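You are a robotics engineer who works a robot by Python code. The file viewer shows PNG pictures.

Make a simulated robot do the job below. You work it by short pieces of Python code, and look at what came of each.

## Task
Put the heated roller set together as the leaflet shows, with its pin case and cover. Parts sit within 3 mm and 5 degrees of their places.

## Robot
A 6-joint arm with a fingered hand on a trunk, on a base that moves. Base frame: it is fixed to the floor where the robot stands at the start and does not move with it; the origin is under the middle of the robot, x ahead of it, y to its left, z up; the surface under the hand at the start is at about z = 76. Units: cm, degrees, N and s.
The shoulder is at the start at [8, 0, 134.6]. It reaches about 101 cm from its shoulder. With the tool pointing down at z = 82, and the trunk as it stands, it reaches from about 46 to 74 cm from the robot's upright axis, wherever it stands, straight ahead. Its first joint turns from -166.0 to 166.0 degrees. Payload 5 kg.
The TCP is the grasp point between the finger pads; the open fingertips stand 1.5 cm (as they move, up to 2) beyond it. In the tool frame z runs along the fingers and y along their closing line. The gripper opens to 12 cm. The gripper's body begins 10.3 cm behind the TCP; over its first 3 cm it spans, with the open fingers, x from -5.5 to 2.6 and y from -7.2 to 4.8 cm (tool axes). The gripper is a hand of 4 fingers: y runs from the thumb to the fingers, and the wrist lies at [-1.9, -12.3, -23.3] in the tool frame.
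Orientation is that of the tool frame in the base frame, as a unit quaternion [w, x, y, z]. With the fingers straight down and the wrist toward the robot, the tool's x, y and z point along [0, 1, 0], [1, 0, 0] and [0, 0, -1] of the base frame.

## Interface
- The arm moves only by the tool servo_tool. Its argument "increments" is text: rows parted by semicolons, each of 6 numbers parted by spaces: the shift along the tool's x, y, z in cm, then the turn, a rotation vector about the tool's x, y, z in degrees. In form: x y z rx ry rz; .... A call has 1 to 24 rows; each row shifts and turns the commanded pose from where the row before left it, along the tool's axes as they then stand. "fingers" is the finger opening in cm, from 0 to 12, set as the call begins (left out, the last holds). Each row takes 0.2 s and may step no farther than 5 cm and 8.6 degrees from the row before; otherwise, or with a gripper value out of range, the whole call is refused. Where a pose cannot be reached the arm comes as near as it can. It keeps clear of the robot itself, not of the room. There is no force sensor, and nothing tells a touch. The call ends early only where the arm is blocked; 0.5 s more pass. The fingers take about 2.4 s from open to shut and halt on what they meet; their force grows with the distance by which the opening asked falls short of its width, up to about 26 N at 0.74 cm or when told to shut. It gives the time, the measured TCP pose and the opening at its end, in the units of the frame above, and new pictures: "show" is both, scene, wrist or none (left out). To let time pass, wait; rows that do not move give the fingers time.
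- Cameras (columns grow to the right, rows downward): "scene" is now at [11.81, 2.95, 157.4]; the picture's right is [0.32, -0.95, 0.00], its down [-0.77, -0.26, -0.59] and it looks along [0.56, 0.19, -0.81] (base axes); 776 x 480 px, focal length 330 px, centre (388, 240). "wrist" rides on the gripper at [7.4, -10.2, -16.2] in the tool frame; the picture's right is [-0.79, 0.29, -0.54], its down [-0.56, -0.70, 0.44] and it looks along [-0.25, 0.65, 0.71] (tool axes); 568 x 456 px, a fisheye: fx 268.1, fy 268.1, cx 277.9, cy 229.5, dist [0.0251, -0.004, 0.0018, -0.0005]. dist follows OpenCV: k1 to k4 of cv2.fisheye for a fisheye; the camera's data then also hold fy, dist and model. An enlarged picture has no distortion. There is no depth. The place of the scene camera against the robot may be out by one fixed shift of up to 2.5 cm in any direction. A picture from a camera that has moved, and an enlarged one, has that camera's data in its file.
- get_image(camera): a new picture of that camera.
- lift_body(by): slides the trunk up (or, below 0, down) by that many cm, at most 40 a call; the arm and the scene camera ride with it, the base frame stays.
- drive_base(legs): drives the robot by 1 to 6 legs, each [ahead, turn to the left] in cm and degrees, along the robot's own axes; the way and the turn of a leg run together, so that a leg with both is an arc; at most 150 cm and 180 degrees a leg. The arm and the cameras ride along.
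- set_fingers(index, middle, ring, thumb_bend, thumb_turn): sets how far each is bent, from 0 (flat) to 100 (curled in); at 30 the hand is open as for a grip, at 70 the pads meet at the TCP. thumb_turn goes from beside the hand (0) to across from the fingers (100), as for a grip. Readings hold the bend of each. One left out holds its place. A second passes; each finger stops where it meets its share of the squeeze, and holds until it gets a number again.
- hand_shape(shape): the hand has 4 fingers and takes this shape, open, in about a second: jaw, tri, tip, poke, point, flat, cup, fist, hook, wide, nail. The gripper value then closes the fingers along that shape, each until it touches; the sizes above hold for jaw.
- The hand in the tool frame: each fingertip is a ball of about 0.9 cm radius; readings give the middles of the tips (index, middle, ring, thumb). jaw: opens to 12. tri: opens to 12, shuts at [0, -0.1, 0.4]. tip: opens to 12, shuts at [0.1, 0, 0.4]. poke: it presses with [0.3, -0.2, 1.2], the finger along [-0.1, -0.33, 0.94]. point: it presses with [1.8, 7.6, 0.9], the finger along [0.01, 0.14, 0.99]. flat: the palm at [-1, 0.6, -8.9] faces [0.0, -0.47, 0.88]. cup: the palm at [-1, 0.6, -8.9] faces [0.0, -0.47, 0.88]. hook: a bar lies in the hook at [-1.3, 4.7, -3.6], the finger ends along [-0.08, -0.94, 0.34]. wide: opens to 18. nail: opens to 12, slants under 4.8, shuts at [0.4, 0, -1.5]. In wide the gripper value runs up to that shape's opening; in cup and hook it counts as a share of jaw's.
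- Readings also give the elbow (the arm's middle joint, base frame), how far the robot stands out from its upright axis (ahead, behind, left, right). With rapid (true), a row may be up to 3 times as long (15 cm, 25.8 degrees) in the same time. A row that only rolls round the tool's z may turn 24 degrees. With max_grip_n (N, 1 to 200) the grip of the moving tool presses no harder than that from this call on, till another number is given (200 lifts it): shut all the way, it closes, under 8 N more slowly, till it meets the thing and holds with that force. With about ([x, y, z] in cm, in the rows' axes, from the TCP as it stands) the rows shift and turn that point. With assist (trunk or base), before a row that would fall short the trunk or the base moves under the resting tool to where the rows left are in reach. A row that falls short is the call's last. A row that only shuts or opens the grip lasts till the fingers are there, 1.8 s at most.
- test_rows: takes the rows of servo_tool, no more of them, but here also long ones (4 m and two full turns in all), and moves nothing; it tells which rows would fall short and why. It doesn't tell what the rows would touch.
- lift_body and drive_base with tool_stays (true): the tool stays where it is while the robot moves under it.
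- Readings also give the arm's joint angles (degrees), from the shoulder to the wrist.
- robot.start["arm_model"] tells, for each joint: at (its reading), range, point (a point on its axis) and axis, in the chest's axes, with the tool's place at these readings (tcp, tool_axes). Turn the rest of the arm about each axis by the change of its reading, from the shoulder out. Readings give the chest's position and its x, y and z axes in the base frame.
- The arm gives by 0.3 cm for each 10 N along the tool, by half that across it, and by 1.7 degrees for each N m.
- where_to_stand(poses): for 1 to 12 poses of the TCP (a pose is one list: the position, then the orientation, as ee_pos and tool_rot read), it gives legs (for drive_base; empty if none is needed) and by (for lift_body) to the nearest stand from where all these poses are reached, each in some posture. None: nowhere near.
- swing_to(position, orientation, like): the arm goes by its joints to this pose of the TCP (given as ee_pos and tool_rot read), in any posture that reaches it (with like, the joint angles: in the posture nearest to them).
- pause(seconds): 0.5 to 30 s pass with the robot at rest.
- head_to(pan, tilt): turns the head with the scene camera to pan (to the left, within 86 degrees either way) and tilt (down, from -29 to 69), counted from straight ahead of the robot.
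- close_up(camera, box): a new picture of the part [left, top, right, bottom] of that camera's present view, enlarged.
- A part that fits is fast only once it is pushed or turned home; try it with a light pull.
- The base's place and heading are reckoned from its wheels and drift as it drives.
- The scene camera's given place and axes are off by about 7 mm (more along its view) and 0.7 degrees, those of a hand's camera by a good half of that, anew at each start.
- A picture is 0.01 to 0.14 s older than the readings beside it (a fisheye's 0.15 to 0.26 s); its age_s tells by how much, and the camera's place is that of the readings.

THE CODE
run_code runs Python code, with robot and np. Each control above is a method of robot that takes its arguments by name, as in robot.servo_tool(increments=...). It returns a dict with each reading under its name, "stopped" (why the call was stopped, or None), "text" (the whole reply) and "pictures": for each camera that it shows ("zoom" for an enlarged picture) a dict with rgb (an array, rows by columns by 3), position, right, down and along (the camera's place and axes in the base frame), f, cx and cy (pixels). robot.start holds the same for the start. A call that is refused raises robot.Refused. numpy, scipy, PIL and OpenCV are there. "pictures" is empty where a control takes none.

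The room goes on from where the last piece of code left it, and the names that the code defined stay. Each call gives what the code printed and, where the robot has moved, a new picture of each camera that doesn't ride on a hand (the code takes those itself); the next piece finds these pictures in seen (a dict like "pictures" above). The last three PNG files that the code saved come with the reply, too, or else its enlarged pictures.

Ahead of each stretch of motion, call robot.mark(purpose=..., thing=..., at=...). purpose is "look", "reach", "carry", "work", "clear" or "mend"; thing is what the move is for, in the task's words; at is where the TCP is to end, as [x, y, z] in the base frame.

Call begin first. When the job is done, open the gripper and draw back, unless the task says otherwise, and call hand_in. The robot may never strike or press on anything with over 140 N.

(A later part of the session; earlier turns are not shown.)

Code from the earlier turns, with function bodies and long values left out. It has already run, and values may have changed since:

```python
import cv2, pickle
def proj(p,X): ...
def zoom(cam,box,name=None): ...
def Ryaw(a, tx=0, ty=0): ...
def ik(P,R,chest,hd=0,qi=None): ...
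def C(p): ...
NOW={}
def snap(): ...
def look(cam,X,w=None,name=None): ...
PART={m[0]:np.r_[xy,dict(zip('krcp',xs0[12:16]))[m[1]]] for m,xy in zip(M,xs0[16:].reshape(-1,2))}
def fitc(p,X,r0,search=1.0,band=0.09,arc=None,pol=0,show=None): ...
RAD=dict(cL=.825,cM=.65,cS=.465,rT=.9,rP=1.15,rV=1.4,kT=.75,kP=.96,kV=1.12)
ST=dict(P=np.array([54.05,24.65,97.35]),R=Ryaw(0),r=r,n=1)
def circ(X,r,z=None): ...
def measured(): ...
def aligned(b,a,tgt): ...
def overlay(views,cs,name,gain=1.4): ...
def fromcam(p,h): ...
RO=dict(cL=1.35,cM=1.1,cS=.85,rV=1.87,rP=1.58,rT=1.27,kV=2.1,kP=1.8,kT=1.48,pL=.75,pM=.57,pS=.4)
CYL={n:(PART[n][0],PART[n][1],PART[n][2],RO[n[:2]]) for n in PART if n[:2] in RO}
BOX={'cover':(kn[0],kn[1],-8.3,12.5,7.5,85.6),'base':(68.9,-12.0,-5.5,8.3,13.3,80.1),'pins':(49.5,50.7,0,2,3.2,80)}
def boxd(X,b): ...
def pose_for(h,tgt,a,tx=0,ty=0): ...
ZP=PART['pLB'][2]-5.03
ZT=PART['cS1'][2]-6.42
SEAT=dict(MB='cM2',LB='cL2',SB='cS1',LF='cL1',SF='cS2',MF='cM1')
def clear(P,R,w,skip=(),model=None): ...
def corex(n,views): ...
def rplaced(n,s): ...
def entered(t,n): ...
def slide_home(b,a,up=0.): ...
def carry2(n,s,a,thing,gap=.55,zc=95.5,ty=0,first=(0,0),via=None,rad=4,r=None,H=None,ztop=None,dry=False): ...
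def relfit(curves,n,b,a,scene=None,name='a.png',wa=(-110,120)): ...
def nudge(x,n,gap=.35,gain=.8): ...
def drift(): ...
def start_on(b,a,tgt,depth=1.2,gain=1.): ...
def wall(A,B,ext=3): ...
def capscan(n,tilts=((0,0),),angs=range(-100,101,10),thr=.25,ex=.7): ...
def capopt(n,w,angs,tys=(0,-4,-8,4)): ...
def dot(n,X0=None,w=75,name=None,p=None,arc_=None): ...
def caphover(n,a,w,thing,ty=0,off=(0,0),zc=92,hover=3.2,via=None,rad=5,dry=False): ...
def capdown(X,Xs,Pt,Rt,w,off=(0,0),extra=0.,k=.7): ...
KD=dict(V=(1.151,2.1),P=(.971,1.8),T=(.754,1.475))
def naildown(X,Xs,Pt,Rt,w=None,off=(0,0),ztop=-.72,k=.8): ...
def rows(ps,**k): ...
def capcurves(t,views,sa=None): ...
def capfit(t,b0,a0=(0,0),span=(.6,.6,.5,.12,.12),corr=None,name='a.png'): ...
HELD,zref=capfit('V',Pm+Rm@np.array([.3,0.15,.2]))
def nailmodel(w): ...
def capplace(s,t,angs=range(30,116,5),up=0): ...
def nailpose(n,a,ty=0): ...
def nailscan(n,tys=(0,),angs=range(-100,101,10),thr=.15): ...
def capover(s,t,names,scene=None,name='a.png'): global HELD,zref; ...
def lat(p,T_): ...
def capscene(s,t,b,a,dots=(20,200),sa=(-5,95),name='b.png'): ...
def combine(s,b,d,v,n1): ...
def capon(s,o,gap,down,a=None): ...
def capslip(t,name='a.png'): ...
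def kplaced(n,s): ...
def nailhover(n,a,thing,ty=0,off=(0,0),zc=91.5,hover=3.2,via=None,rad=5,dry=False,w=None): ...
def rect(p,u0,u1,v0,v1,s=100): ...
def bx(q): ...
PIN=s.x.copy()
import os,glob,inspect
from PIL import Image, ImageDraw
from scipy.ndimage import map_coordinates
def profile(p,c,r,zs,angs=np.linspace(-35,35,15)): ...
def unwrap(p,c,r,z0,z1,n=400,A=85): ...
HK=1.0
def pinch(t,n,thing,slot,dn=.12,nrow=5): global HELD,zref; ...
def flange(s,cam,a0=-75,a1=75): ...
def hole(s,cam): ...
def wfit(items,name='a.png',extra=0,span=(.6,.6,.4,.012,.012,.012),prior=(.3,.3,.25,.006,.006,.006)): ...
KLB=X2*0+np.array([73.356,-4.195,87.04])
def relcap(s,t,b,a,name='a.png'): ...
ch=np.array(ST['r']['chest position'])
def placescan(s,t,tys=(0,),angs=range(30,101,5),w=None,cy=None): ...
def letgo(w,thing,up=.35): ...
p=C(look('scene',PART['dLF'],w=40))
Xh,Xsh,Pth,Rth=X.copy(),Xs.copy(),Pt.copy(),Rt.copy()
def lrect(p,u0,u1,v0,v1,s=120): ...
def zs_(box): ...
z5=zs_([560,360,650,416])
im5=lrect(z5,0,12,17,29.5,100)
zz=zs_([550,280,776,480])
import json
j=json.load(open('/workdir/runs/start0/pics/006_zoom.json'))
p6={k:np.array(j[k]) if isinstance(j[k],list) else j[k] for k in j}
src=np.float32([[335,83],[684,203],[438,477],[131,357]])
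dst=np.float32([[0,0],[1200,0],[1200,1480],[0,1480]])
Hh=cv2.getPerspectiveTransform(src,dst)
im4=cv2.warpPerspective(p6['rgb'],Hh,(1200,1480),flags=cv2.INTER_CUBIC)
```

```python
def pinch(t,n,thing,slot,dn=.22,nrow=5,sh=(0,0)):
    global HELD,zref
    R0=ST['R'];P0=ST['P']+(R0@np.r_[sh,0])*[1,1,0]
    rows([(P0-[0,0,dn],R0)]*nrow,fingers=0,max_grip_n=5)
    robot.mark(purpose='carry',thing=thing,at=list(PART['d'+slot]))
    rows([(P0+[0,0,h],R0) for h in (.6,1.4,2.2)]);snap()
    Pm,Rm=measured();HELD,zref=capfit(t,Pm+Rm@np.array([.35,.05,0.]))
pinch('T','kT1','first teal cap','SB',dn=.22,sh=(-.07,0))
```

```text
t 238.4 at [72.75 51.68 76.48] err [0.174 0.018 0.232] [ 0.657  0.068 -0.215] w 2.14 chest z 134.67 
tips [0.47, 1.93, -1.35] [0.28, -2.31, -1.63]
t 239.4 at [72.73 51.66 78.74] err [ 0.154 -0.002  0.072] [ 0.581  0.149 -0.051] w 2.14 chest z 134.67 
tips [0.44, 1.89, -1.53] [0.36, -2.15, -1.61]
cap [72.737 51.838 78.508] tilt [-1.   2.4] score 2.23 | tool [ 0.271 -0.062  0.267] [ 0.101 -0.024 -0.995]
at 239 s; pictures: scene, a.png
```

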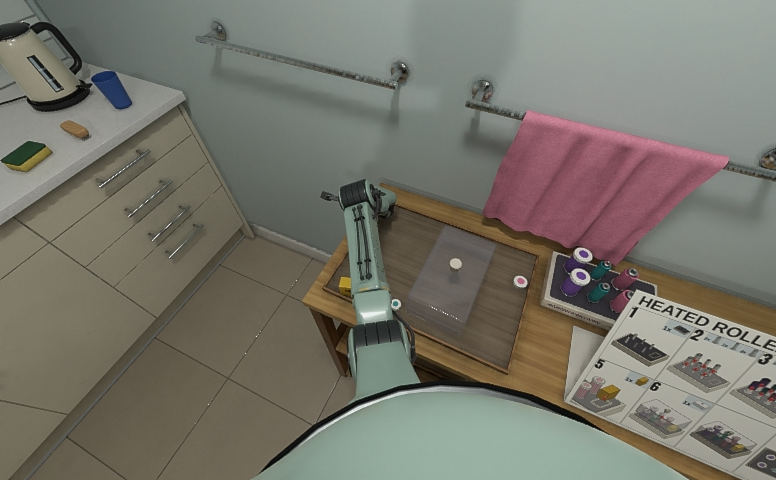

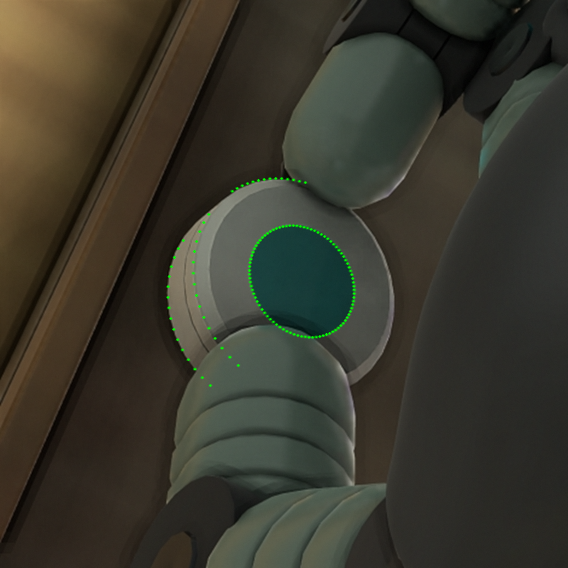

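```python
def yawscan(n,s,w,angs=range(45,71,3)):
    for a_ in angs:
        P,R=pose_for(HELD,PART['d'+s]-[0,0,.55],a_,0,0);c,k=clear(P,R,w,(n,SEAT[s],'r'+s));c2,k2=clear(P,R,ST['r']['gripper_width'],(n,SEAT[s],'r'+s));print(a_,'open %.2f'%c,k,'shut %.2f'%c2,k2,'ik %.2f'%ik(P,R,ch)[1])
yawscan('kT1','SB',3.3)
wp=carry2('kT1','SB',57,'first teal cap',zc=91,gap=.6,rad=5,dry=True)
```

```text
45 open -0.08 towel shut 0.15 towel ik 0.00
48 open 0.13 towel shut 0.35 towel ik 0.00
51 open 0.36 towel shut 0.57 towel ik 0.00
54 open 0.59 towel shut 0.79 towel ik 0.00
57 open 0.79 kLB shut 0.87 cM2 ik 0.00
60 open 0.62 kLB shut 0.78 kLB ik 0.00
63 open 0.46 kLB shut 0.63 kLB ik 0.00
66 open 0.32 kLB shut 0.50 kLB ik 0.00
69 open 0.18 kLB shut 0.39 kLB ik 0.00
rows 21 ik err 0.00 leaflet 12.6 maxstep 6 [ 26.  32.   0.  78. -13. -77.  32.]
path clear [('1.2', 'towel'), ('1.1', 'towel')] min 1.1
at 239 s; pictures: none, as the robot has not moved
```

```python
carry2('kT1','SB',57,'first teal cap',zc=91,gap=.7,rad=5)
Image.fromarray(NOW['wrist']['rgb']).resize((1136,912),Image.LANCZOS).save('c.png')
z=look('scene',PART['dSB'],w=70);Image.fromarray(z['rgb']).save('b.png')
b,a=fromcam(C(NOW['wrist']),HELD);HELD,zref=capfit('T',b,a[:2],span=(.4,.4,.3,.1,.1));b0,a0=fromcam(C(NOW['wrist']),HELD);print(b0-PART['dSB'])
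```

```text
rows 21 ik err 0.00 leaflet 12.7 maxstep 6 [ 26.  32.   0.  78. -13. -77.  32.]
path clear [('1.2', 'towel'), ('1.1', 'towel')] min 1.1
t 244.0 at [ 72.79 -10.38  87.17] err [ 0.097 -0.143 -0.233] [ 0.337  0.102 -0.069] w 2.13 chest z 134.67 
cap [ 72.925 -10.194  86.986] tilt [0.5 0.1] score 2.23 | tool [ 0.265 -0.027  0.322] [ 0.112 -0.028 -0.993]
[ 0.021 -0.175  0.52 ]
at 244 s; pictures: scene, c.png, b.png, a.png
```

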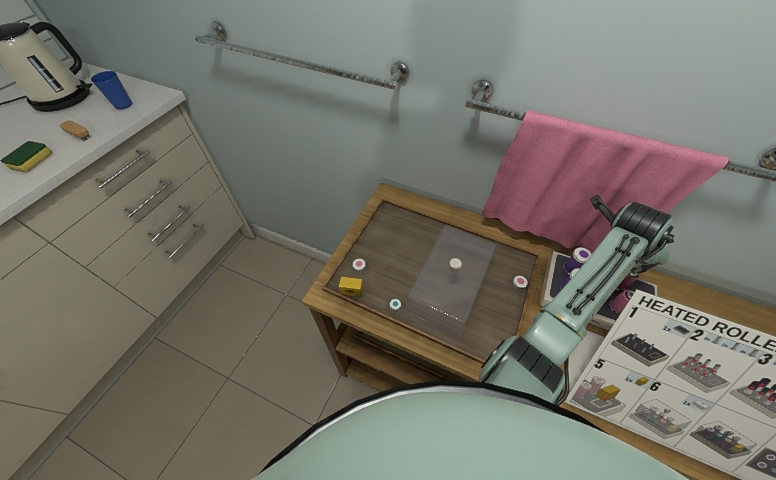

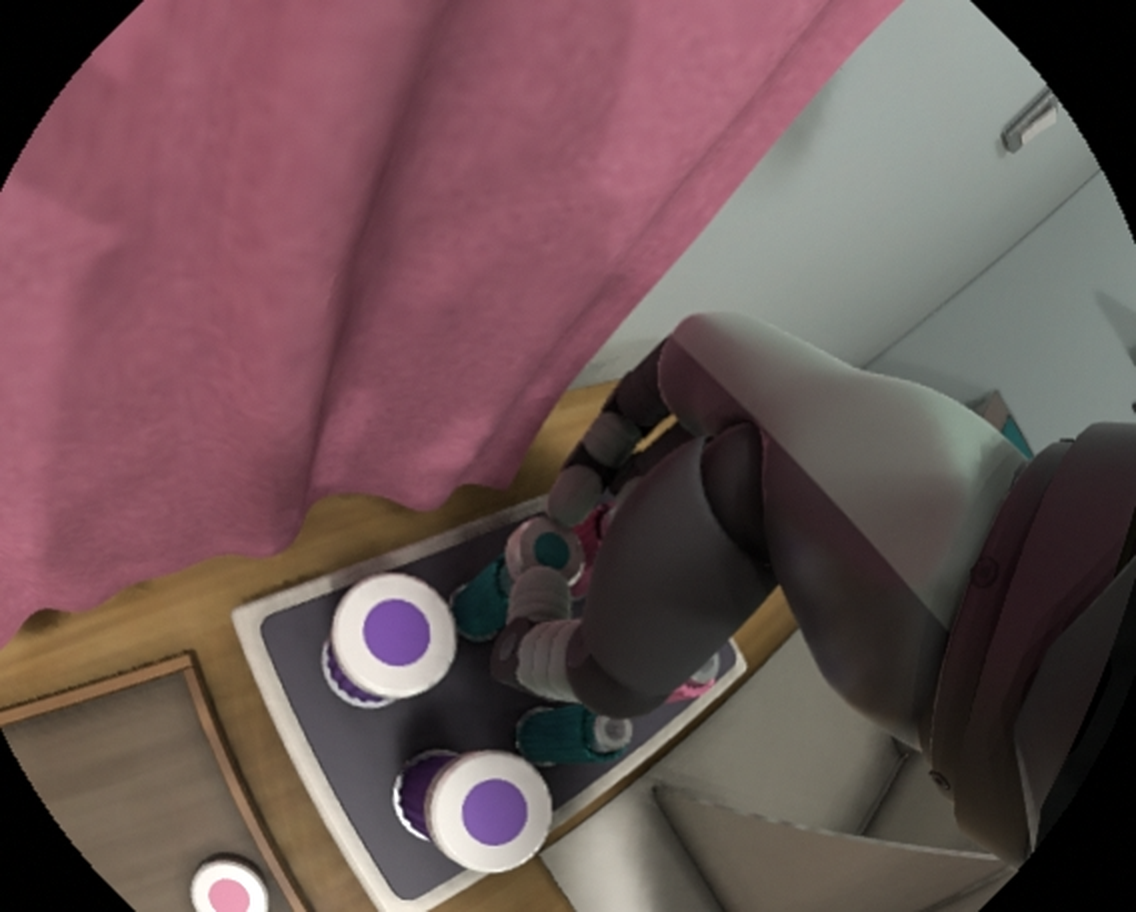

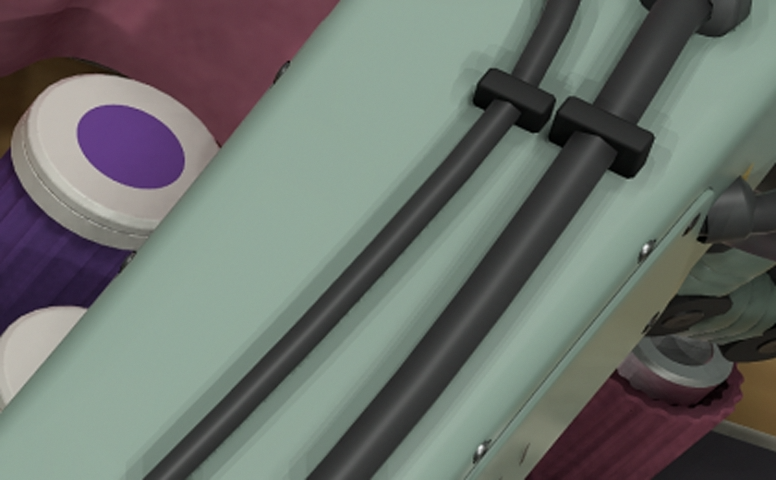

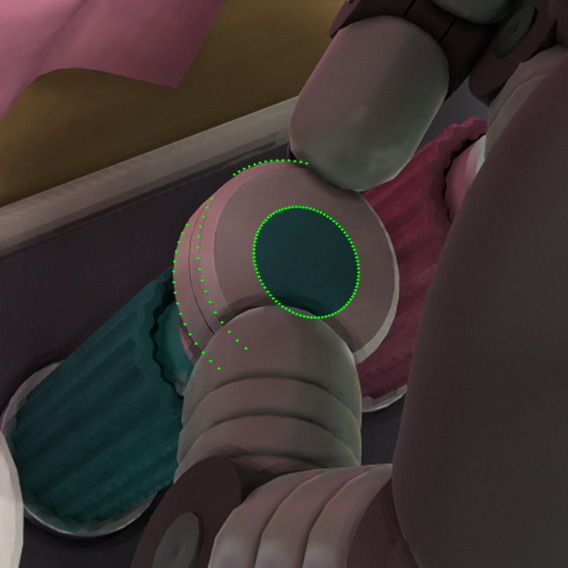

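```python
KLF=np.array([66.621,-3.61,87.04])
def dotitem(X,r,w=90): return (X,w,lambda c:[circ(X,r)])
items=[dotitem(KLB,1.155),dotitem(KLF,1.155),
       (np.r_[PART['dSB'][:2],ZP+.2],60,lambda c:[flange('SB',c,-70,75)]),
       (np.r_[PART['dSF'][:2],ZP+3],80,lambda c:[flange('SF',c,-70,70),hole('SF',c)]),
       (np.r_[PART['dLF'][:2],ZP+.2],70,lambda c:[flange('LF',c,-80,80)]),
       (np.r_[PART['dLB'][:2],ZP+.2],70,lambda c:[flange('LB',c,-50,50)])]
inv,Rm_,v_=wfit(items)
b=inv(b0);a=Rm_.T@a0;cam=inv(C(NOW['wrist'])['position']);u=(b-cam)/np.linalg.norm(b-cam);print('offset',b-PART['dSB'],a,'ray',u)
for X_,r_ in((KLB,1.151),(KLF,1.151)):
    q=C(look('wrist',X_,w=80));Xk,rr,e,im=fitc(q,X_,r_,.7,pol=1);print('V dot',inv(Xk)-X_,'r',rr*np.linalg.norm(X_-cam)/np.linalg.norm(Xk-q['position']),e)
for n in('kT2','kP1','kP2'):
    q=C(look('scene',PART[n],w=40));Xk,rr,e,im=fitc(q,np.r_[PART[n][:2],ZT+1.04],RAD[n[:2]],.5,pol=1);print(n,Xk,rr,e)
```

```text
pose [-0.139  0.32   0.033] [ 0.02 -0.23  0.28] 2.41
offset [ 0.158 -0.497  0.486] [0.013 0.003 1.   ] ray [ 0.048 -0.535 -0.844]
V dot [ 0.011 -0.008 -0.037] r 1.140920289411943 0.004184896606840981
V dot [-0.003  0.005 -0.01 ] r 1.1415403246151519 0.004113709509091622
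kT2 [49.54  36.999 77.464] 0.7478625841903537 0.00413670245208093
kP1 [57.688 50.431 77.464] 0.9582052060936779 0.004414926063932503
kP2 [66.869  7.4   77.464] 0.9580212865044709 0.0042422384864130355
at 244 s; pictures: a.png
```

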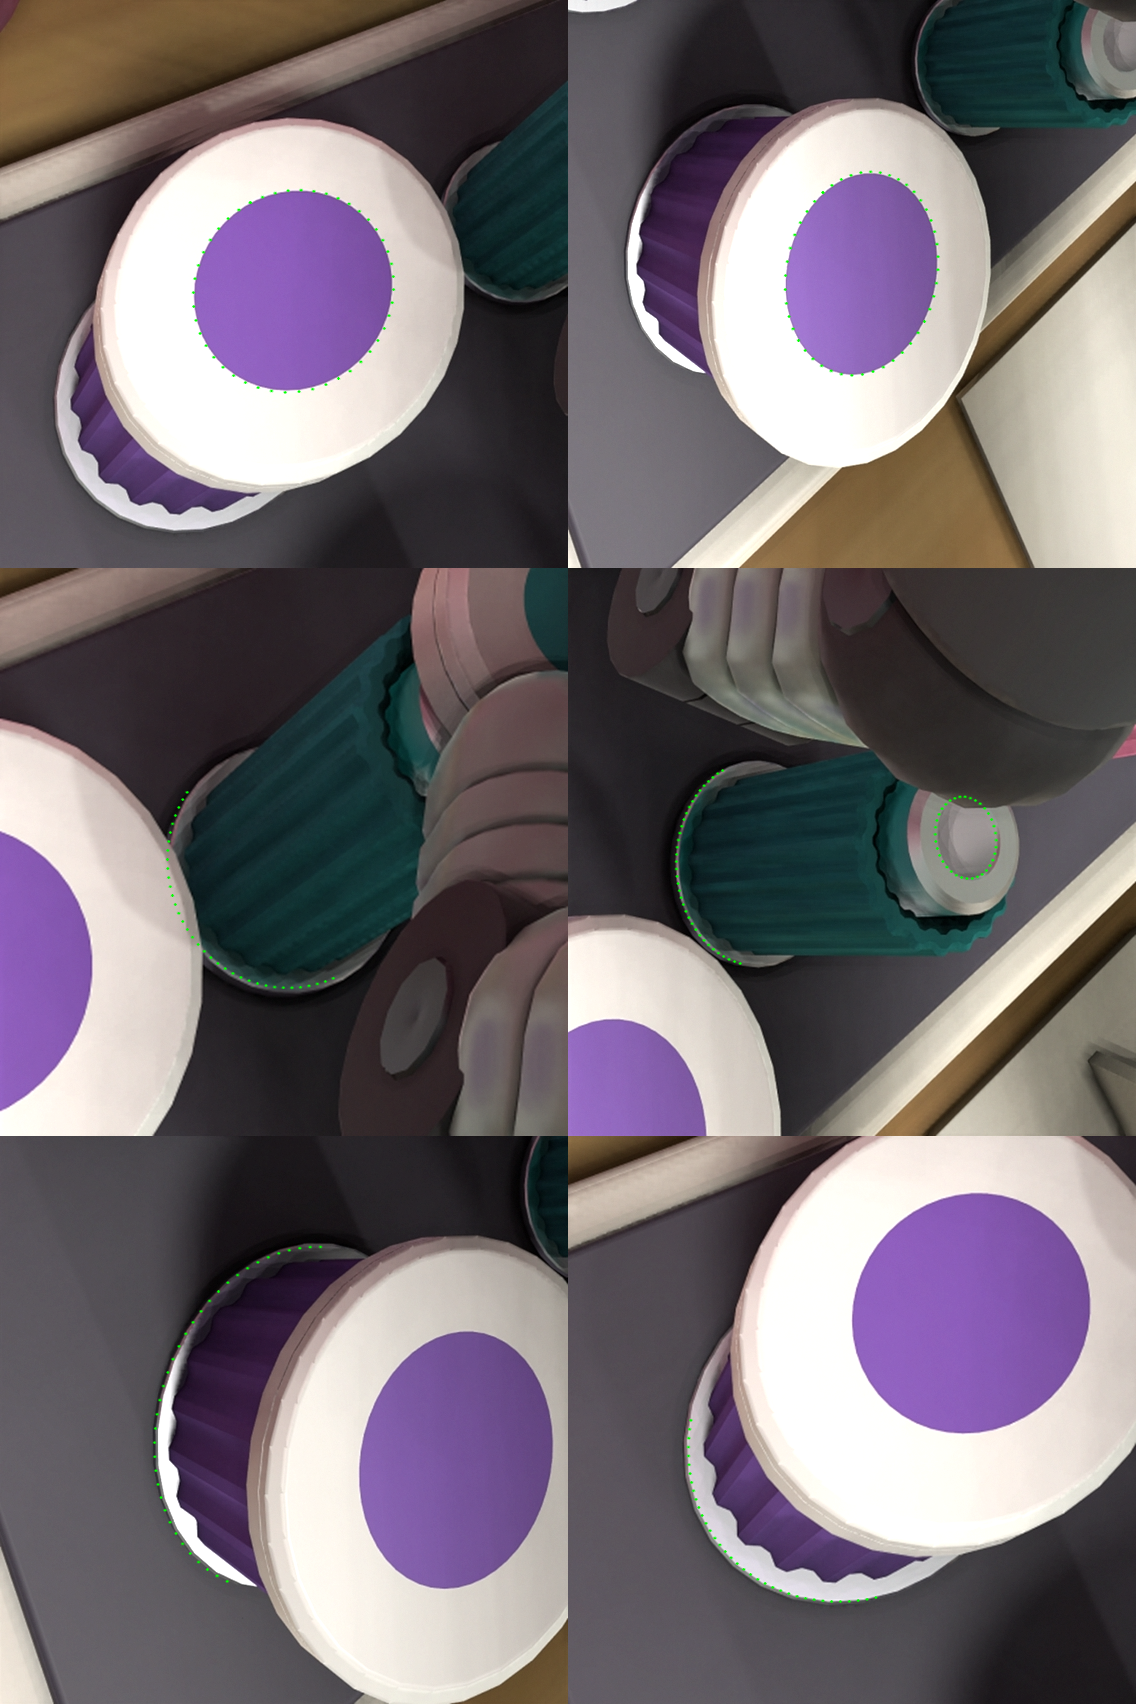

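```python
def lin(p,g=2.2):
    q=dict(p);x=(p['rgb']/255.)**g;q['rgb']=(x/np.percentile(x,97)*200).astype(np.float32);return q
def halfr(p,X,r,angs,g=1.):
    """radius at half height of the edge, circle refitted"""
    from scipy.optimize import least_squares as ls
    I=((p['rgb']/255.)**g).sum(2);rr=r+np.linspace(-.12,.12,97);E=[]
    for th in np.radians(angs):
        d=np.array([np.cos(th),np.sin(th),0]);uv=proj(p,X+rr[:,None]*d);y=map_coordinates(I,[uv[:,1],uv[:,0]],order=1)
        lo,hi=y[:14].mean(),y[-14:].mean()
        if hi<lo*1.25:continue
        E.append(X[:2]+d[:2]*(rr[-1]-np.clip((y-lo)/(hi-lo),-.3,1.3).mean()*(rr[-1]-rr[0])))
    E=np.array(E);s=ls(lambda v:np.hypot(*(E-v[:2]).T)-v[2],np.r_[X[:2],r],loss='cauchy',f_scale=.004);return s.x,np.median(np.abs(s.fun)),len(E)
A=np.arange(0,360,4.)
for g in(1.,2.2):
    print('gamma',g)
    for X_ in(KLB,KLF):
        q=C(look('wrist',X_,w=70));Xk=fitc(q,X_,1.141,.7,pol=1)[0];v,e,n_=halfr(q,Xk,1.141,A,g);print(' wrist V',v[2]*np.linalg.norm(X_-cam)/np.linalg.norm(Xk-q['position']),e)
    print(' scene V',halfr(p,KLF,1.141,A,g))
    for n in('kT2','kP1','kP2'):
        q=C(look('scene',PART[n],w=30));Xk=fitc(q,np.r_[PART[n][:2],ZT+1.04],RAD[n[:2]],.5,pol=1)[0];print(' scene',n,halfr(q,Xk,RAD[n[:2]],A,g))
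    q=C(look('wrist',b0+a0*HK,w=50));Xk=fitc(q,b0+a0*HK,.75,.3,pol=1)[0];print(' held',Xk-b0-a0*HK,halfr(q,Xk,.75,A,g))
```

```text
gamma 1.0
 wrist V 1.143547387067226 0.0007622189021816439
 wrist V 1.1425445624349198 0.0007676476684819189
 scene V (array([66.619, -3.611,  1.141]), np.float64(0.0015023829076420414), 90)
 scene kT2 (array([49.539, 37.   ,  0.749]), np.float64(0.0014304155325814971), 90)
 scene kP1 (array([57.687, 50.43 ,  0.959]), np.float64(0.002107371333779695), 90)
 scene kP2 (array([66.868,  7.401,  0.958]), np.float64(0.001549575456665342), 90)
 held [ 0.    -0.008 -0.   ] (array([ 72.935, -10.205,   0.754]), np.float64(0.00516247882554588), 89)
gamma 2.2
 wrist V 1.1440456953312104 0.000988416432805117
 wrist V 1.1430083110889269 0.0010157783658715225
 scene V (array([66.619, -3.61 ,  1.143]), np.float64(0.0017501517839435543), 90)
 scene kT2 (array([49.539, 37.   ,  0.752]), np.float64(0.0018168510371477375), 90)
 scene kP1 (array([57.688, 50.429,  0.961]), np.float64(0.0022703120040439284), 90)
 scene kP2 (array([66.868,  7.4  ,  0.961]), np.float64(0.0019815567249568122), 90)
 held [ 0.001 -0.009 -0.   ] (array([ 72.934, -10.201,   0.757]), np.float64(0.0054504774849463145), 89)
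at 244 s; pictures: 883_zoom.png, 884_zoom.png, 885_zoom.png
```

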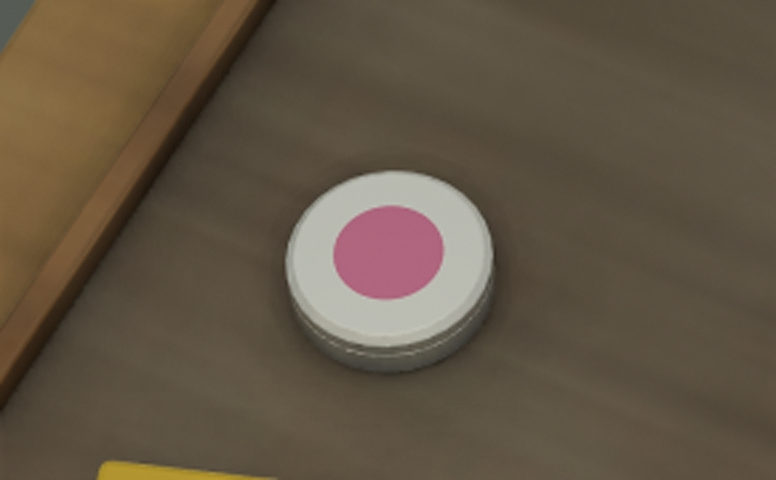

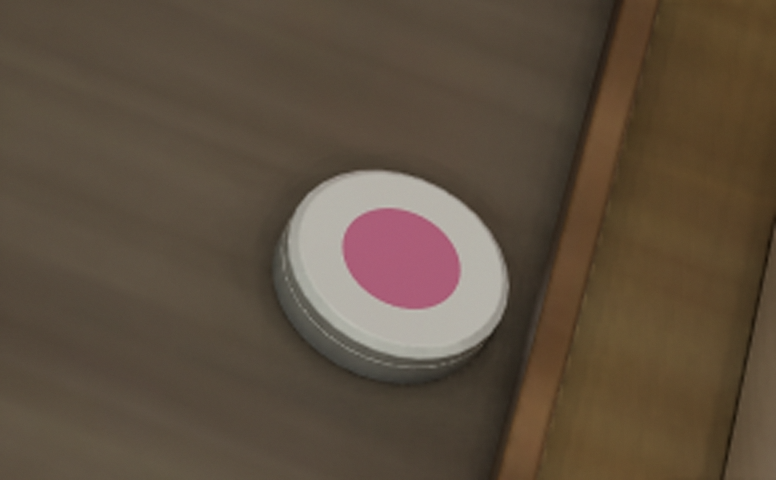

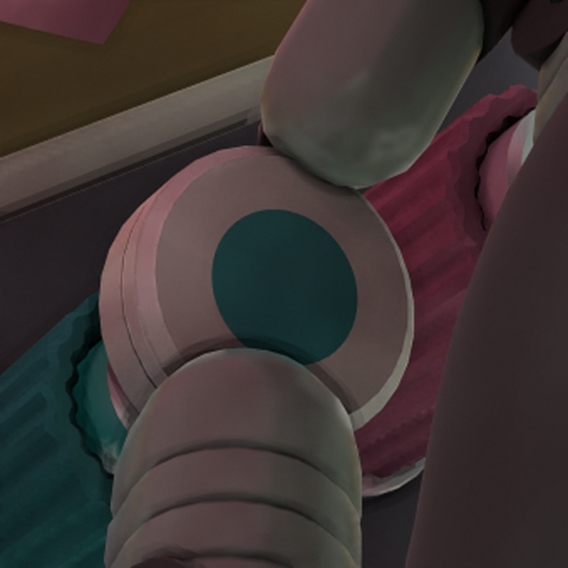

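```python
KD['V']=(1.143,2.1);KD['T']=(.751,1.475);KD['P']=(.960,1.8);RAD.update(kV=1.143,kT=.751,kP=.960);HK=1.03
o=np.array([.15,-.45]);Pa=measured()[0]
P,R=aligned(b,a,b+np.r_[-(o+drift()),0])
rows([(P-[0,0,.1],R),(P-[0,0,.3],R),(P-[0,0,.45],R)]);snap();print('moved',measured()[0]-Pa)
def locate(s,t,items,name='a.png'):
    global HELD,zref
    b,a=fromcam(C(NOW['wrist']),HELD);HELD,zref=capfit(t,b,a[:2],span=(.3,.3,.3,.08,.08),name='b.png');b0,a0=fromcam(C(NOW['wrist']),HELD)
    inv,Rm_,v_=wfit(items,name=name);b=inv(b0);a=Rm_.T@a0;print('slip',b0-fromcam(C(NOW['wrist']),HELD)[0],'offset',b-PART['d'+s],np.degrees(a[:2]).round(1),'drift',drift());return b,a
items[0]=dotitem(KLB,1.143);items[1]=dotitem(KLF,1.143)
b,a=locate('SB','T',items,name=None)
```

```text
t 244.9 at [72.66 -9.87 86.69] err [ 0.065 -0.038 -0.259] [ 0.459  0.31  -0.043] w 2.12 chest z 134.67 
tips [0.39, 1.89, -1.32] [0.42, -2.22, -1.62]
moved [-0.13  0.51 -0.48]
cap [72.844 -9.624 86.406] tilt [1.4 0.3] score 2.25 | tool [0.264 0.046 0.377] [ 0.135 -0.021 -0.991]
pose [-0.104  0.361 -0.011] [ 0.2  -0.16  0.32] 2.30
slip [0. 0. 0.] offset [ 0.042  0.031 -0.05 ] [1.6 0.5] drift [-0.039 -0.019]
at 245 s; pictures: scene, b.png
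```

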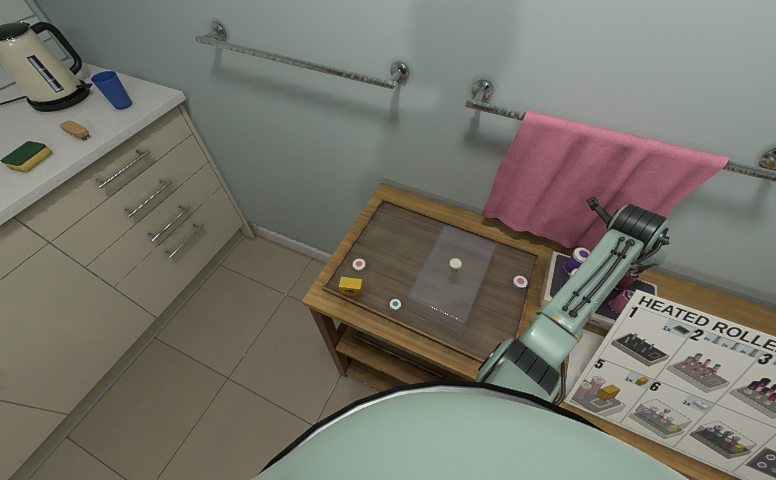

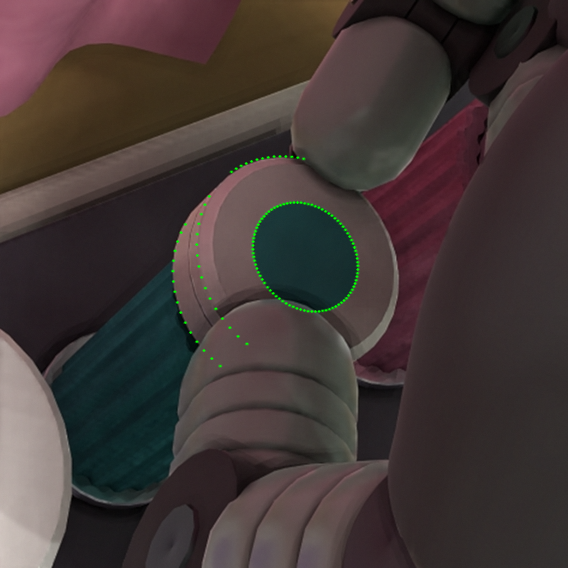

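```python
Pa=measured()[0];P0=ST['P'].copy()
rows([(P0-[0,0,h],ST['R']) for h in(.25,.5,.75,.9)]);snap();print('moved',measured()[0]-Pa)
b,a=locate('SB','T',items,name=None)
```

```text
t 246.0 at [72.58 -9.86 86.35] err [-0.015 -0.028  0.301] [ 0.34  -0.076 -0.206] w 2.23 chest z 134.52 
tips [0.45, 2.05, -1.39] [0.38, -2.24, -1.68]
moved [-0.08  0.01 -0.34]
cap [72.916 -9.663 86.057] tilt [ 1.9 -0.7] score 2.23 | tool [0.267 0.085 0.296] [ 0.137  0.004 -0.991]
pose [0.08  0.33  0.023] [ 0.17 -0.26  0.24] 2.19
slip [0. 0. 0.] offset [-0.07   0.024 -0.433] [ 2.1 -0.6] drift [ 0.009 -0.025]
at 246 s; pictures: scene, b.png
```

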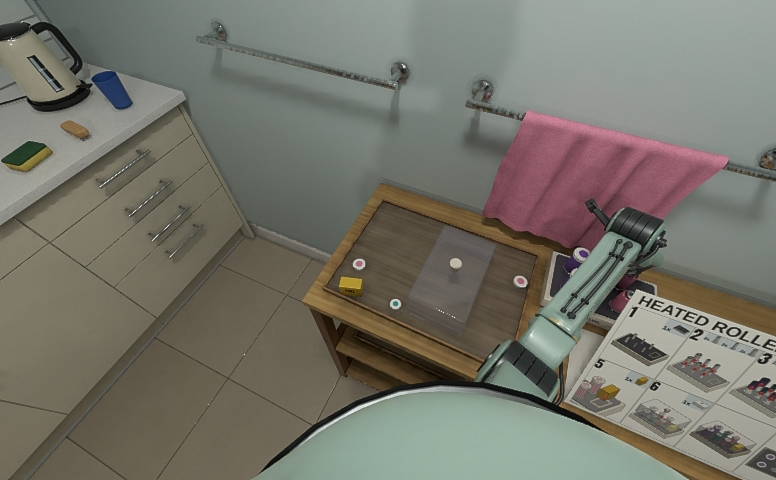

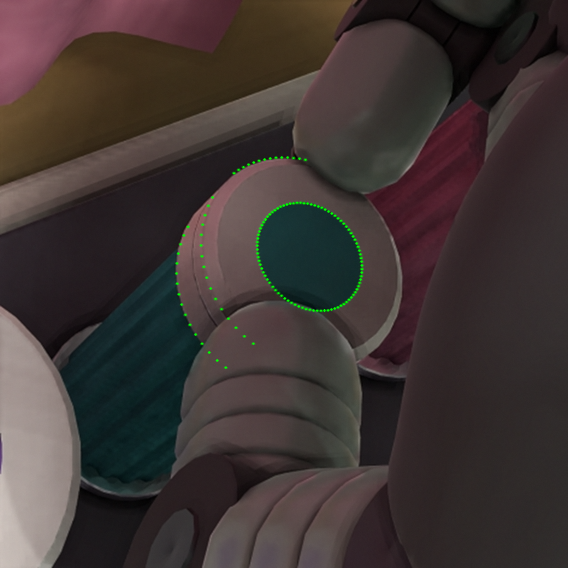

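```python
letgo(3.3,'first teal cap',up=.3);kplaced('kT1','SB')
b,a=locate('SB','T',items,name=None)
PART['kT2']=np.array([49.54,37.0,77.46]);PART['kP1']=np.array([57.688,50.43,77.46]);PART['kP2']=np.array([66.868,7.4,77.46])
for n in('kT2','kP1','kP2'):CYL[n]=(*PART[n][:2],77.46,RO[n[:2]])
z=look('scene',np.array([49,33,79]),w=90);q=C(z)
cv_=BOX['cover']
def rectl(cx,cy,yaw,hx,hy,z_,n=60):
    c,s=np.cos(np.radians(yaw)),np.sin(np.radians(yaw));K=np.array([[hx,hy],[-hx,hy],[-hx,-hy],[hx,-hy],[hx,hy]]);K=K@np.array([[c,s],[-s,c]])+[cx,cy]
    return [np.c_[np.linspace(K[i],K[i+1],n),np.full(n,z_)] for i in range(4)]
overlay([q],lambda k:rectl(*cv_[:5],84.6)+rectl(*cv_[:5],ZT)+rectl(*BOX['rimF']),'a.png',1.6)
Image.fromarray(np.clip(z['rgb']*1.6,0,255).astype(np.uint8)).resize((1552,960),Image.BICUBIC).save('c.png')
```

```text
t 247.1 at [72.65 -9.82 86.25] err [ 0.055  0.012 -0.099] [ 0.382  0.167 -0.052] w 3.35 chest z 134.65 
tips [0.38, 2.59, -1.42] [0.3, -2.69, -1.76]
cap [72.765 -9.844 86.056] tilt [ 1.4 -0.3] score 2.43 | tool [0.227 0.125 0.193] [ 0.132 -0.009 -0.991]
pose [-0.072  0.174  0.083] [ 0.02 -0.24  0.45] 2.17
slip [0. 0. 0.] offset [-0.07  -0.    -0.493] [ 1.6 -0.2] drift [-0.033 -0.049]
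at 247 s; pictures: scene, b.png, a.png, c.png
```

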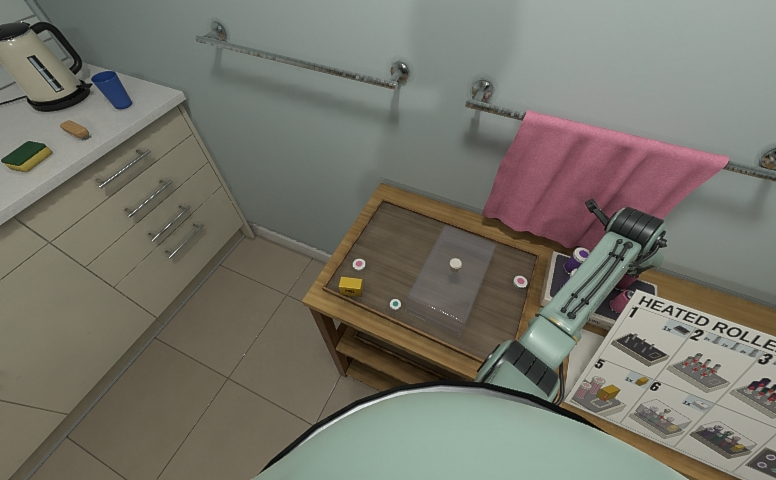

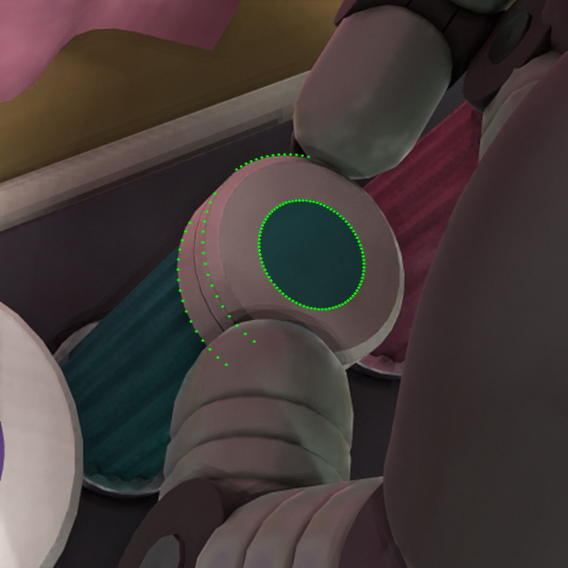

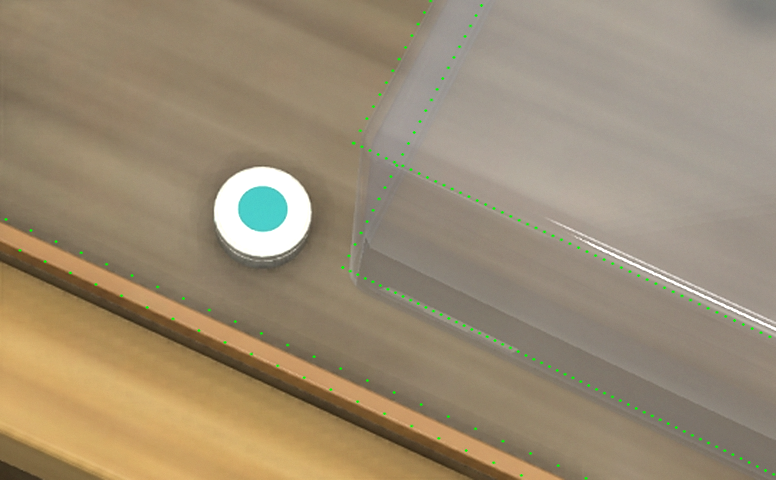

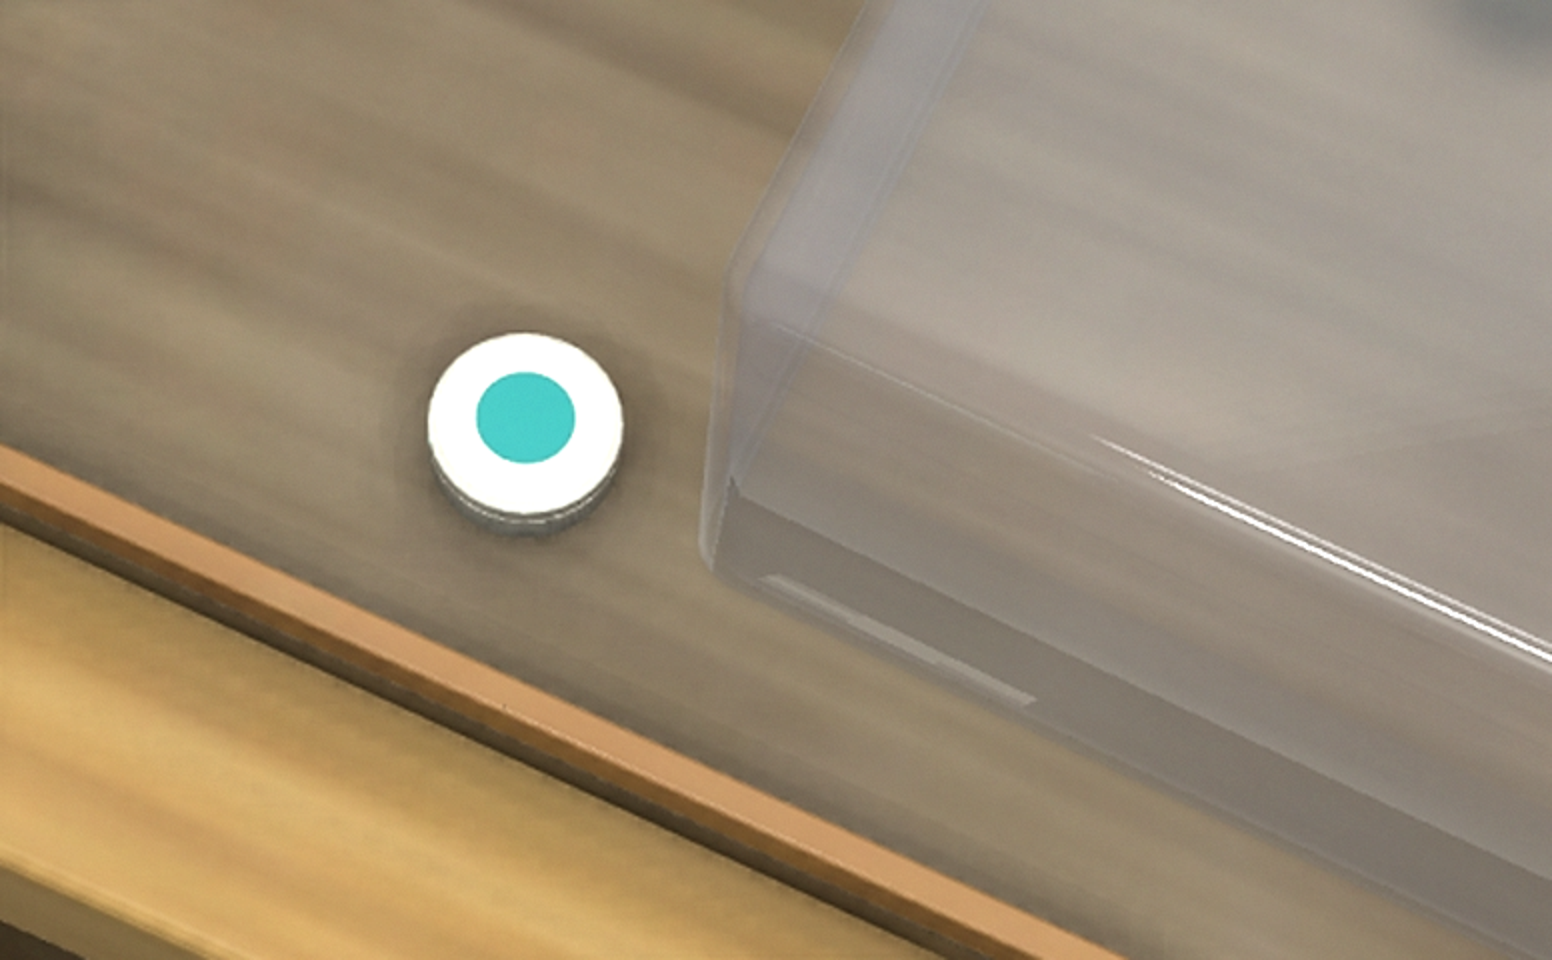

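```python
def plan_view(p,c,yaw,hx,hy,z_,s=40,gain=2.2,grid=1.):
    """rows: along the part's x (top = +x), columns: along its -y"""
    cy_,sy_=np.cos(np.radians(yaw)),np.sin(np.radians(yaw))
    Yv,Xv=np.meshgrid(np.arange(hy[1],hy[0],-1/s),np.arange(hx[1],hx[0],-1/s))
    W=np.stack([c[0]+cy_*Xv-sy_*Yv,c[1]+sy_*Xv+cy_*Yv,np.full(Xv.shape,z_)],-1)
    uv=proj(p,W.reshape(-1,3)).reshape(*Xv.shape,2).astype(np.float32);im=cv2.remap(p['rgb'],uv[...,0],uv[...,1],cv2.INTER_CUBIC).astype(float)
    m=np.median(im[im.sum(2)>0]);im=np.clip((im-m)*gain+125,0,255).astype(np.uint8)
    for x_ in np.arange(np.ceil(hx[0]/grid)*grid,hx[1],grid):
        r_=int(round((hx[1]-x_)*s));cv2.line(im,(0,r_),(8,r_),(255,0,0),1);cv2.putText(im,'%g'%x_,(10,r_+4),0,.38,(255,0,0),1)
    for y_ in np.arange(np.ceil(hy[0]/grid)*grid,hy[1],grid):
        c_=int(round((hy[1]-y_)*s));cv2.line(im,(c_,0),(c_,8),(255,0,0),1);cv2.putText(im,'%g'%y_,(c_-6,20),0,.38,(255,0,0),1)
    return im
zc=C(look('scene',np.array([59,25.3,80]),w=200))
A_=plan_view(zc,(60.13,25.3),-8.3,(-16,14.5),(-9.5,9.5),ZT);B_=plan_view(zc,(60.13,25.3),-8.3,(-16,14.5),(-9.5,9.5),84.6)
Image.fromarray(np.hstack([A_,B_])).save('a.png')
```

```text
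at 247 s; pictures: a.png
```

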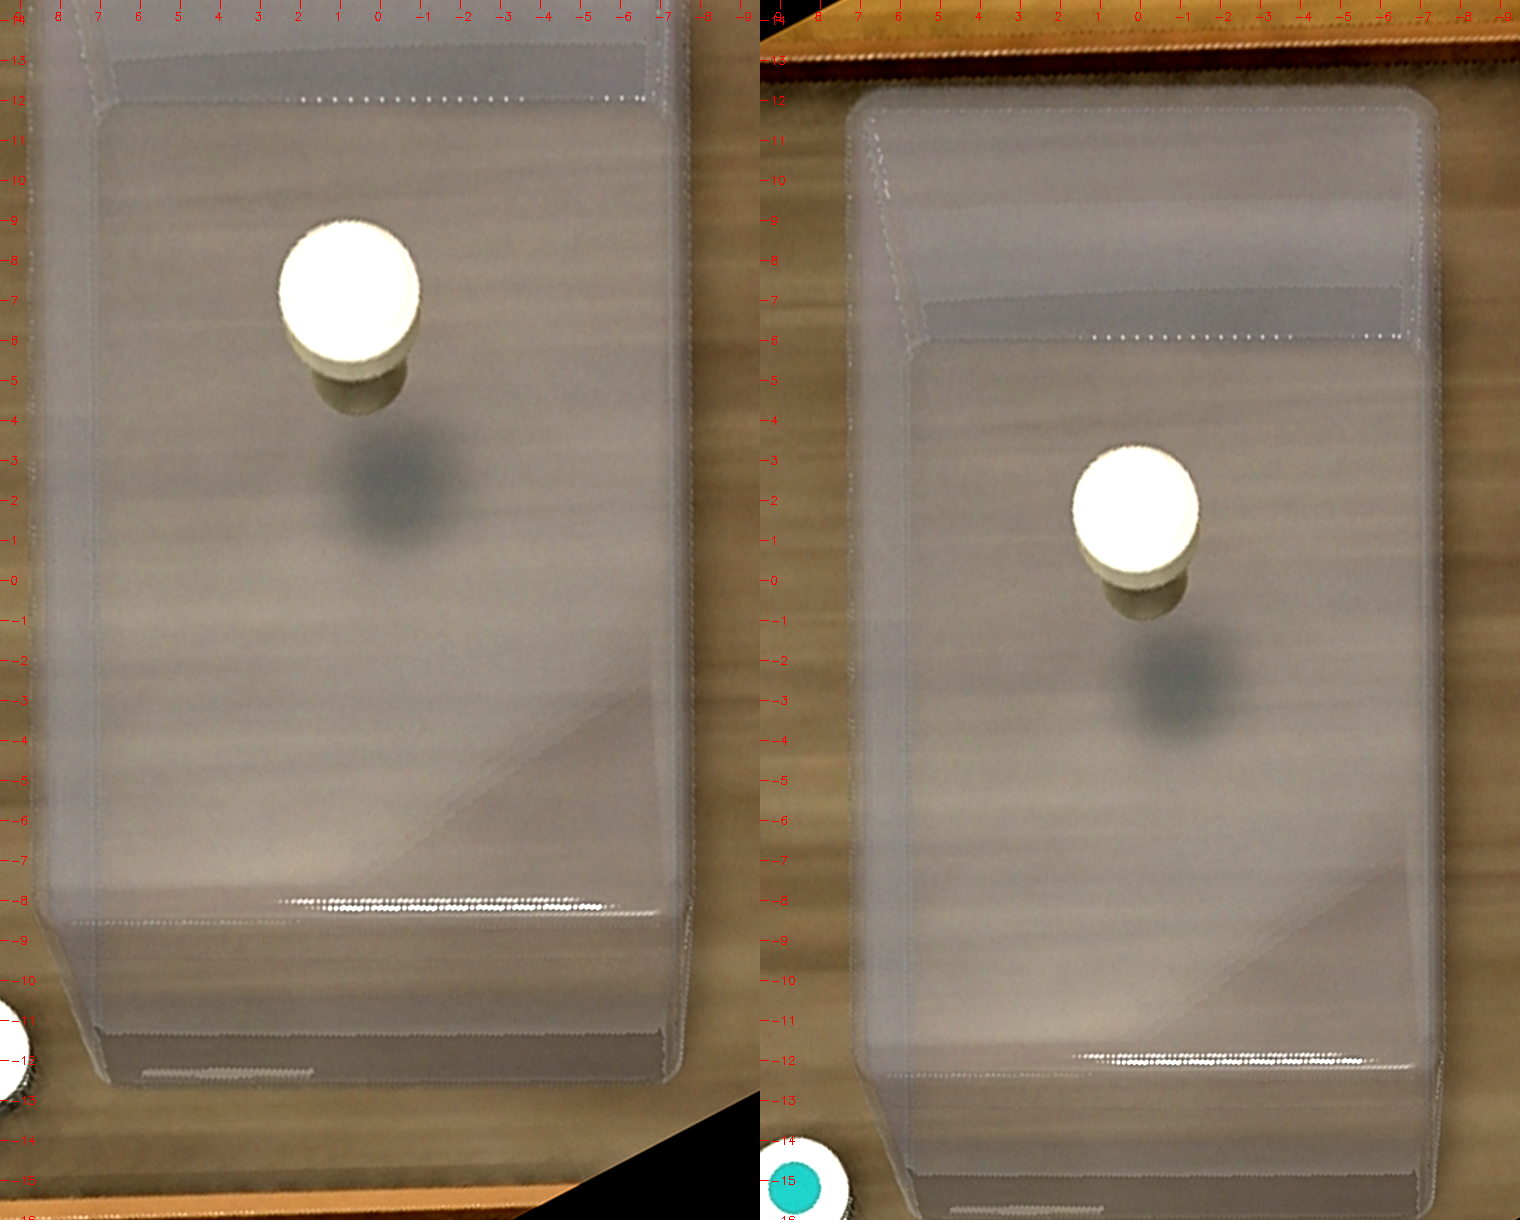

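```python
BOX['cover']=(59.96,25.17,-8.0,12.5,7.4,84.9);r_=list(BOX['rimF']);r_[0]=44.9;BOX['rimF']=tuple(r_)
BOX['pins']=(PIN[0],PIN[1],PIN[2],1.55,2.85,ZT+4.55)
res=[]
for a_ in list(range(-100,1,4))+list(range(100,161,5)):
    for ty in(-28,-24,-20,-16,-12,-8,0,8):
        for tx in(-3,0,3):
            R=Ryaw(a_,tx,ty);P=np.r_[PART['kT2'][:2],ZT+.85]-R@np.array([.35,.05,-.95])
            cs=[clear(P+[0,0,h],R,3.2,('kT2',)) for h in(0,2,4)];c,k=min(cs)
            if c>.0:res.append((round(float(c),2),k,a_,tx,ty))
res.sort(reverse=True);print(res[:30]);print([r for r in res if r[4]>=-12][:12])
```

```text
[(0.25, 'rimF', -48, 3, -20), (0.23, 'rimF', -52, 3, -28), (0.23, 'cover', -52, 3, -24), (0.22, 'cover', -52, 3, -20), (0.2, 'cover', -52, 3, -16), (0.19, 'cover', -52, 3, -12), (0.18, 'rimF', -48, 3, -24), (0.18, 'cover', -48, 3, -16), (0.16, 'cover', -52, 0, -16), (0.15, 'rimF', -44, 3, -20), (0.15, 'rimF', -52, 0, -20), (0.11, 'rimF', -48, 3, -28), (0.09, 'rimF', -40, 3, -20), (0.09, 'rimF', -44, 3, -24), (0.09, 'rimF', -52, 0, -24), (0.08, 'cover', -52, 3, -8), (0.07, 'rimF', -48, 0, -20), (0.07, 'cover', -52, 0, -12), (0.07, 'cover', -56, 3, -28), (0.06, 'cover', -48, 0, -16), (0.05, 'cover', -56, 3, -24), (0.04, 'rimF', -40, 3, -24), (0.04, 'cover', -44, 3, -16), (0.04, 'cover', -48, 3, -12), (0.04, 'cover', -56, 3, -20), (0.03, 'rimF', -44, 3, -28), (0.03, 'cover', -56, 3, -16), (0.02, 'rimF', -52, 0, -28), (0.01, 'rimF', 140, -3, 8), (0.01, 'rimF', -48, 0, -24)]
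[(0.19, 'cover', -52, 3, -12), (0.08, 'cover', -52, 3, -8), (0.07, 'cover', -52, 0, -12), (0.04, 'cover', -48, 3, -12), (0.01, 'rimF', 140, -3, 8), (0.01, 'cover', -56, 3, -12)]
at 247 s; pictures: none, as the robot has not moved
```

```python
def detail(P,R,w,names=('cover','rimF'),thr=1.):
    S_=nailmodel(w);X=P+S_[:,:3]@R.T
    for n in names:
        d=boxd(X,np.array(BOX[n]))-S_[:,3]
        for i in np.argsort(d)[:8]:
            if d[i]<thr:print(n,'%.2f'%d[i],S_[i].round(2),X[i].round(1))
for a_,tx,ty in((-52,0,-16),(-40,0,-20),(-30,0,-25),(-70,0,-10)):
    R=Ryaw(a_,tx,ty);P=np.r_[PART['kT2'][:2],ZT+.85]-R@np.array([.35,.05,-.95]);print(a_,tx,ty,P);detail(P,R,3.2)
z=look('scene',measured()[0]+[0,0,3],w=110);Image.fromarray(z['rgb']).save('a.png')
fs=sorted(glob.glob('/workdir/runs/start0/pics/*'));print(fs[-3:])
```

```text
-52 0 -16 [49.981 36.592 76.457]
cover 0.16 [ 0.4  -2.5  -1.05  0.9 ] [47.9 35.  77.4]
cover 0.20 [-3.2  -0.3  -3.8   1.05] [51.4 35.1 81. ]
cover 0.29 [ 0.4  -3.2  -1.39  0.95] [47.4 34.5 77.7]
cover 0.67 [ 0.4  -3.9  -1.72  1.  ] [46.9 34.  78. ]
rimF 0.21 [ 0.4  -5.3  -2.4   1.15] [45.9 33.1 78.7]
rimF 0.26 [ 0.4 -5.3 -2.4  1.1] [45.9 33.1 78.7]
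rimF 0.30 [ 0.4  -4.6  -2.06  1.05] [46.4 33.6 78.3]
rimF 0.56 [ 0.4  -3.9  -1.72  1.  ] [46.9 34.  78. ]
rimF 0.95 [ 0.4  -3.2  -1.39  0.95] [47.4 34.5 77.7]
-40 0 -20 [49.922 36.467 76.501]
cover -0.03 [-3.2  -0.3  -3.8   1.05] [50.8 35.  81.2]
cover 0.65 [-3.2   0.77 -3.43  1.08] [51.7 35.6 80.8]
cover 0.70 [ 0.4  -2.5  -1.05  0.9 ] [47.5 35.4 77.4]
cover 0.93 [ 0.4  -3.2  -1.39  0.95] [46.9 35.1 77.7]
rimF -0.12 [ 0.4  -4.6  -2.06  1.05] [45.7 34.3 78.3]
rimF -0.02 [ 0.4  -3.9  -1.72  1.  ] [46.3 34.7 78. ]
rimF 0.07 [ 0.4  -5.3  -2.4   1.15] [45.1 34.  78.6]
rimF 0.12 [ 0.4 -5.3 -2.4  1.1] [45.1 34.  78.6]
rimF 0.43 [ 0.4  -3.2  -1.39  0.95] [46.9 35.1 77.7]
-30 0 -25 [49.856 36.353 76.561]
cover 0.01 [-3.2  -0.3  -3.8   1.05] [50.2 35.1 81.4]
cover 0.51 [-3.2   0.77 -3.43  1.08] [51.2 35.5 81. ]
rimF -0.35 [ 0.4  -3.9  -1.72  1.  ] [45.9 35.3 78. ]
rimF -0.19 [ 0.4  -4.6  -2.06  1.05] [45.3 35.1 78.3]
rimF 0.05 [ 0.4  -5.3  -2.4   1.15] [44.6 34.9 78.6]
rimF 0.06 [ 0.4  -3.2  -1.39  0.95] [46.6 35.6 77.6]
rimF 0.10 [ 0.4 -5.3 -2.4  1.1] [44.6 34.9 78.6]
rimF 0.73 [ 0.4  -2.5  -1.05  0.9 ] [47.3 35.8 77.3]
-70 0 -10 [50.002 36.779 76.399]
cover -0.69 [ 0.4  -3.2  -1.39  0.95] [48.3 34.  77.7]
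cover -0.53 [ 0.4  -3.9  -1.72  1.  ] [48.  33.4 78. ]
cover -0.51 [ 0.4  -2.5  -1.05  0.9 ] [48.6 34.6 77.4]
cover -0.38 [ 0.4  -4.6  -2.06  1.05] [47.7 32.7 78.4]
cover -0.28 [ 0.4  -5.3  -2.4   1.15] [47.4 32.1 78.7]
cover -0.23 [ 0.4 -5.3 -2.4  1.1] [47.4 32.1 78.7]
cover -0.03 [ 0.4  -5.52 -3.77  1.18] [47.1 32.  80. ]
cover 0.15 [ 0.47 -5.18 -8.5   1.8 ] [46.4 32.6 84.7]
['/workdir/runs/start0/pics/920_zoom.png', '/workdir/runs/start0/pics/921_zoom.json', '/workdir/runs/start0/pics/921_zoom.png']
at 247 s; pictures: a.png
```

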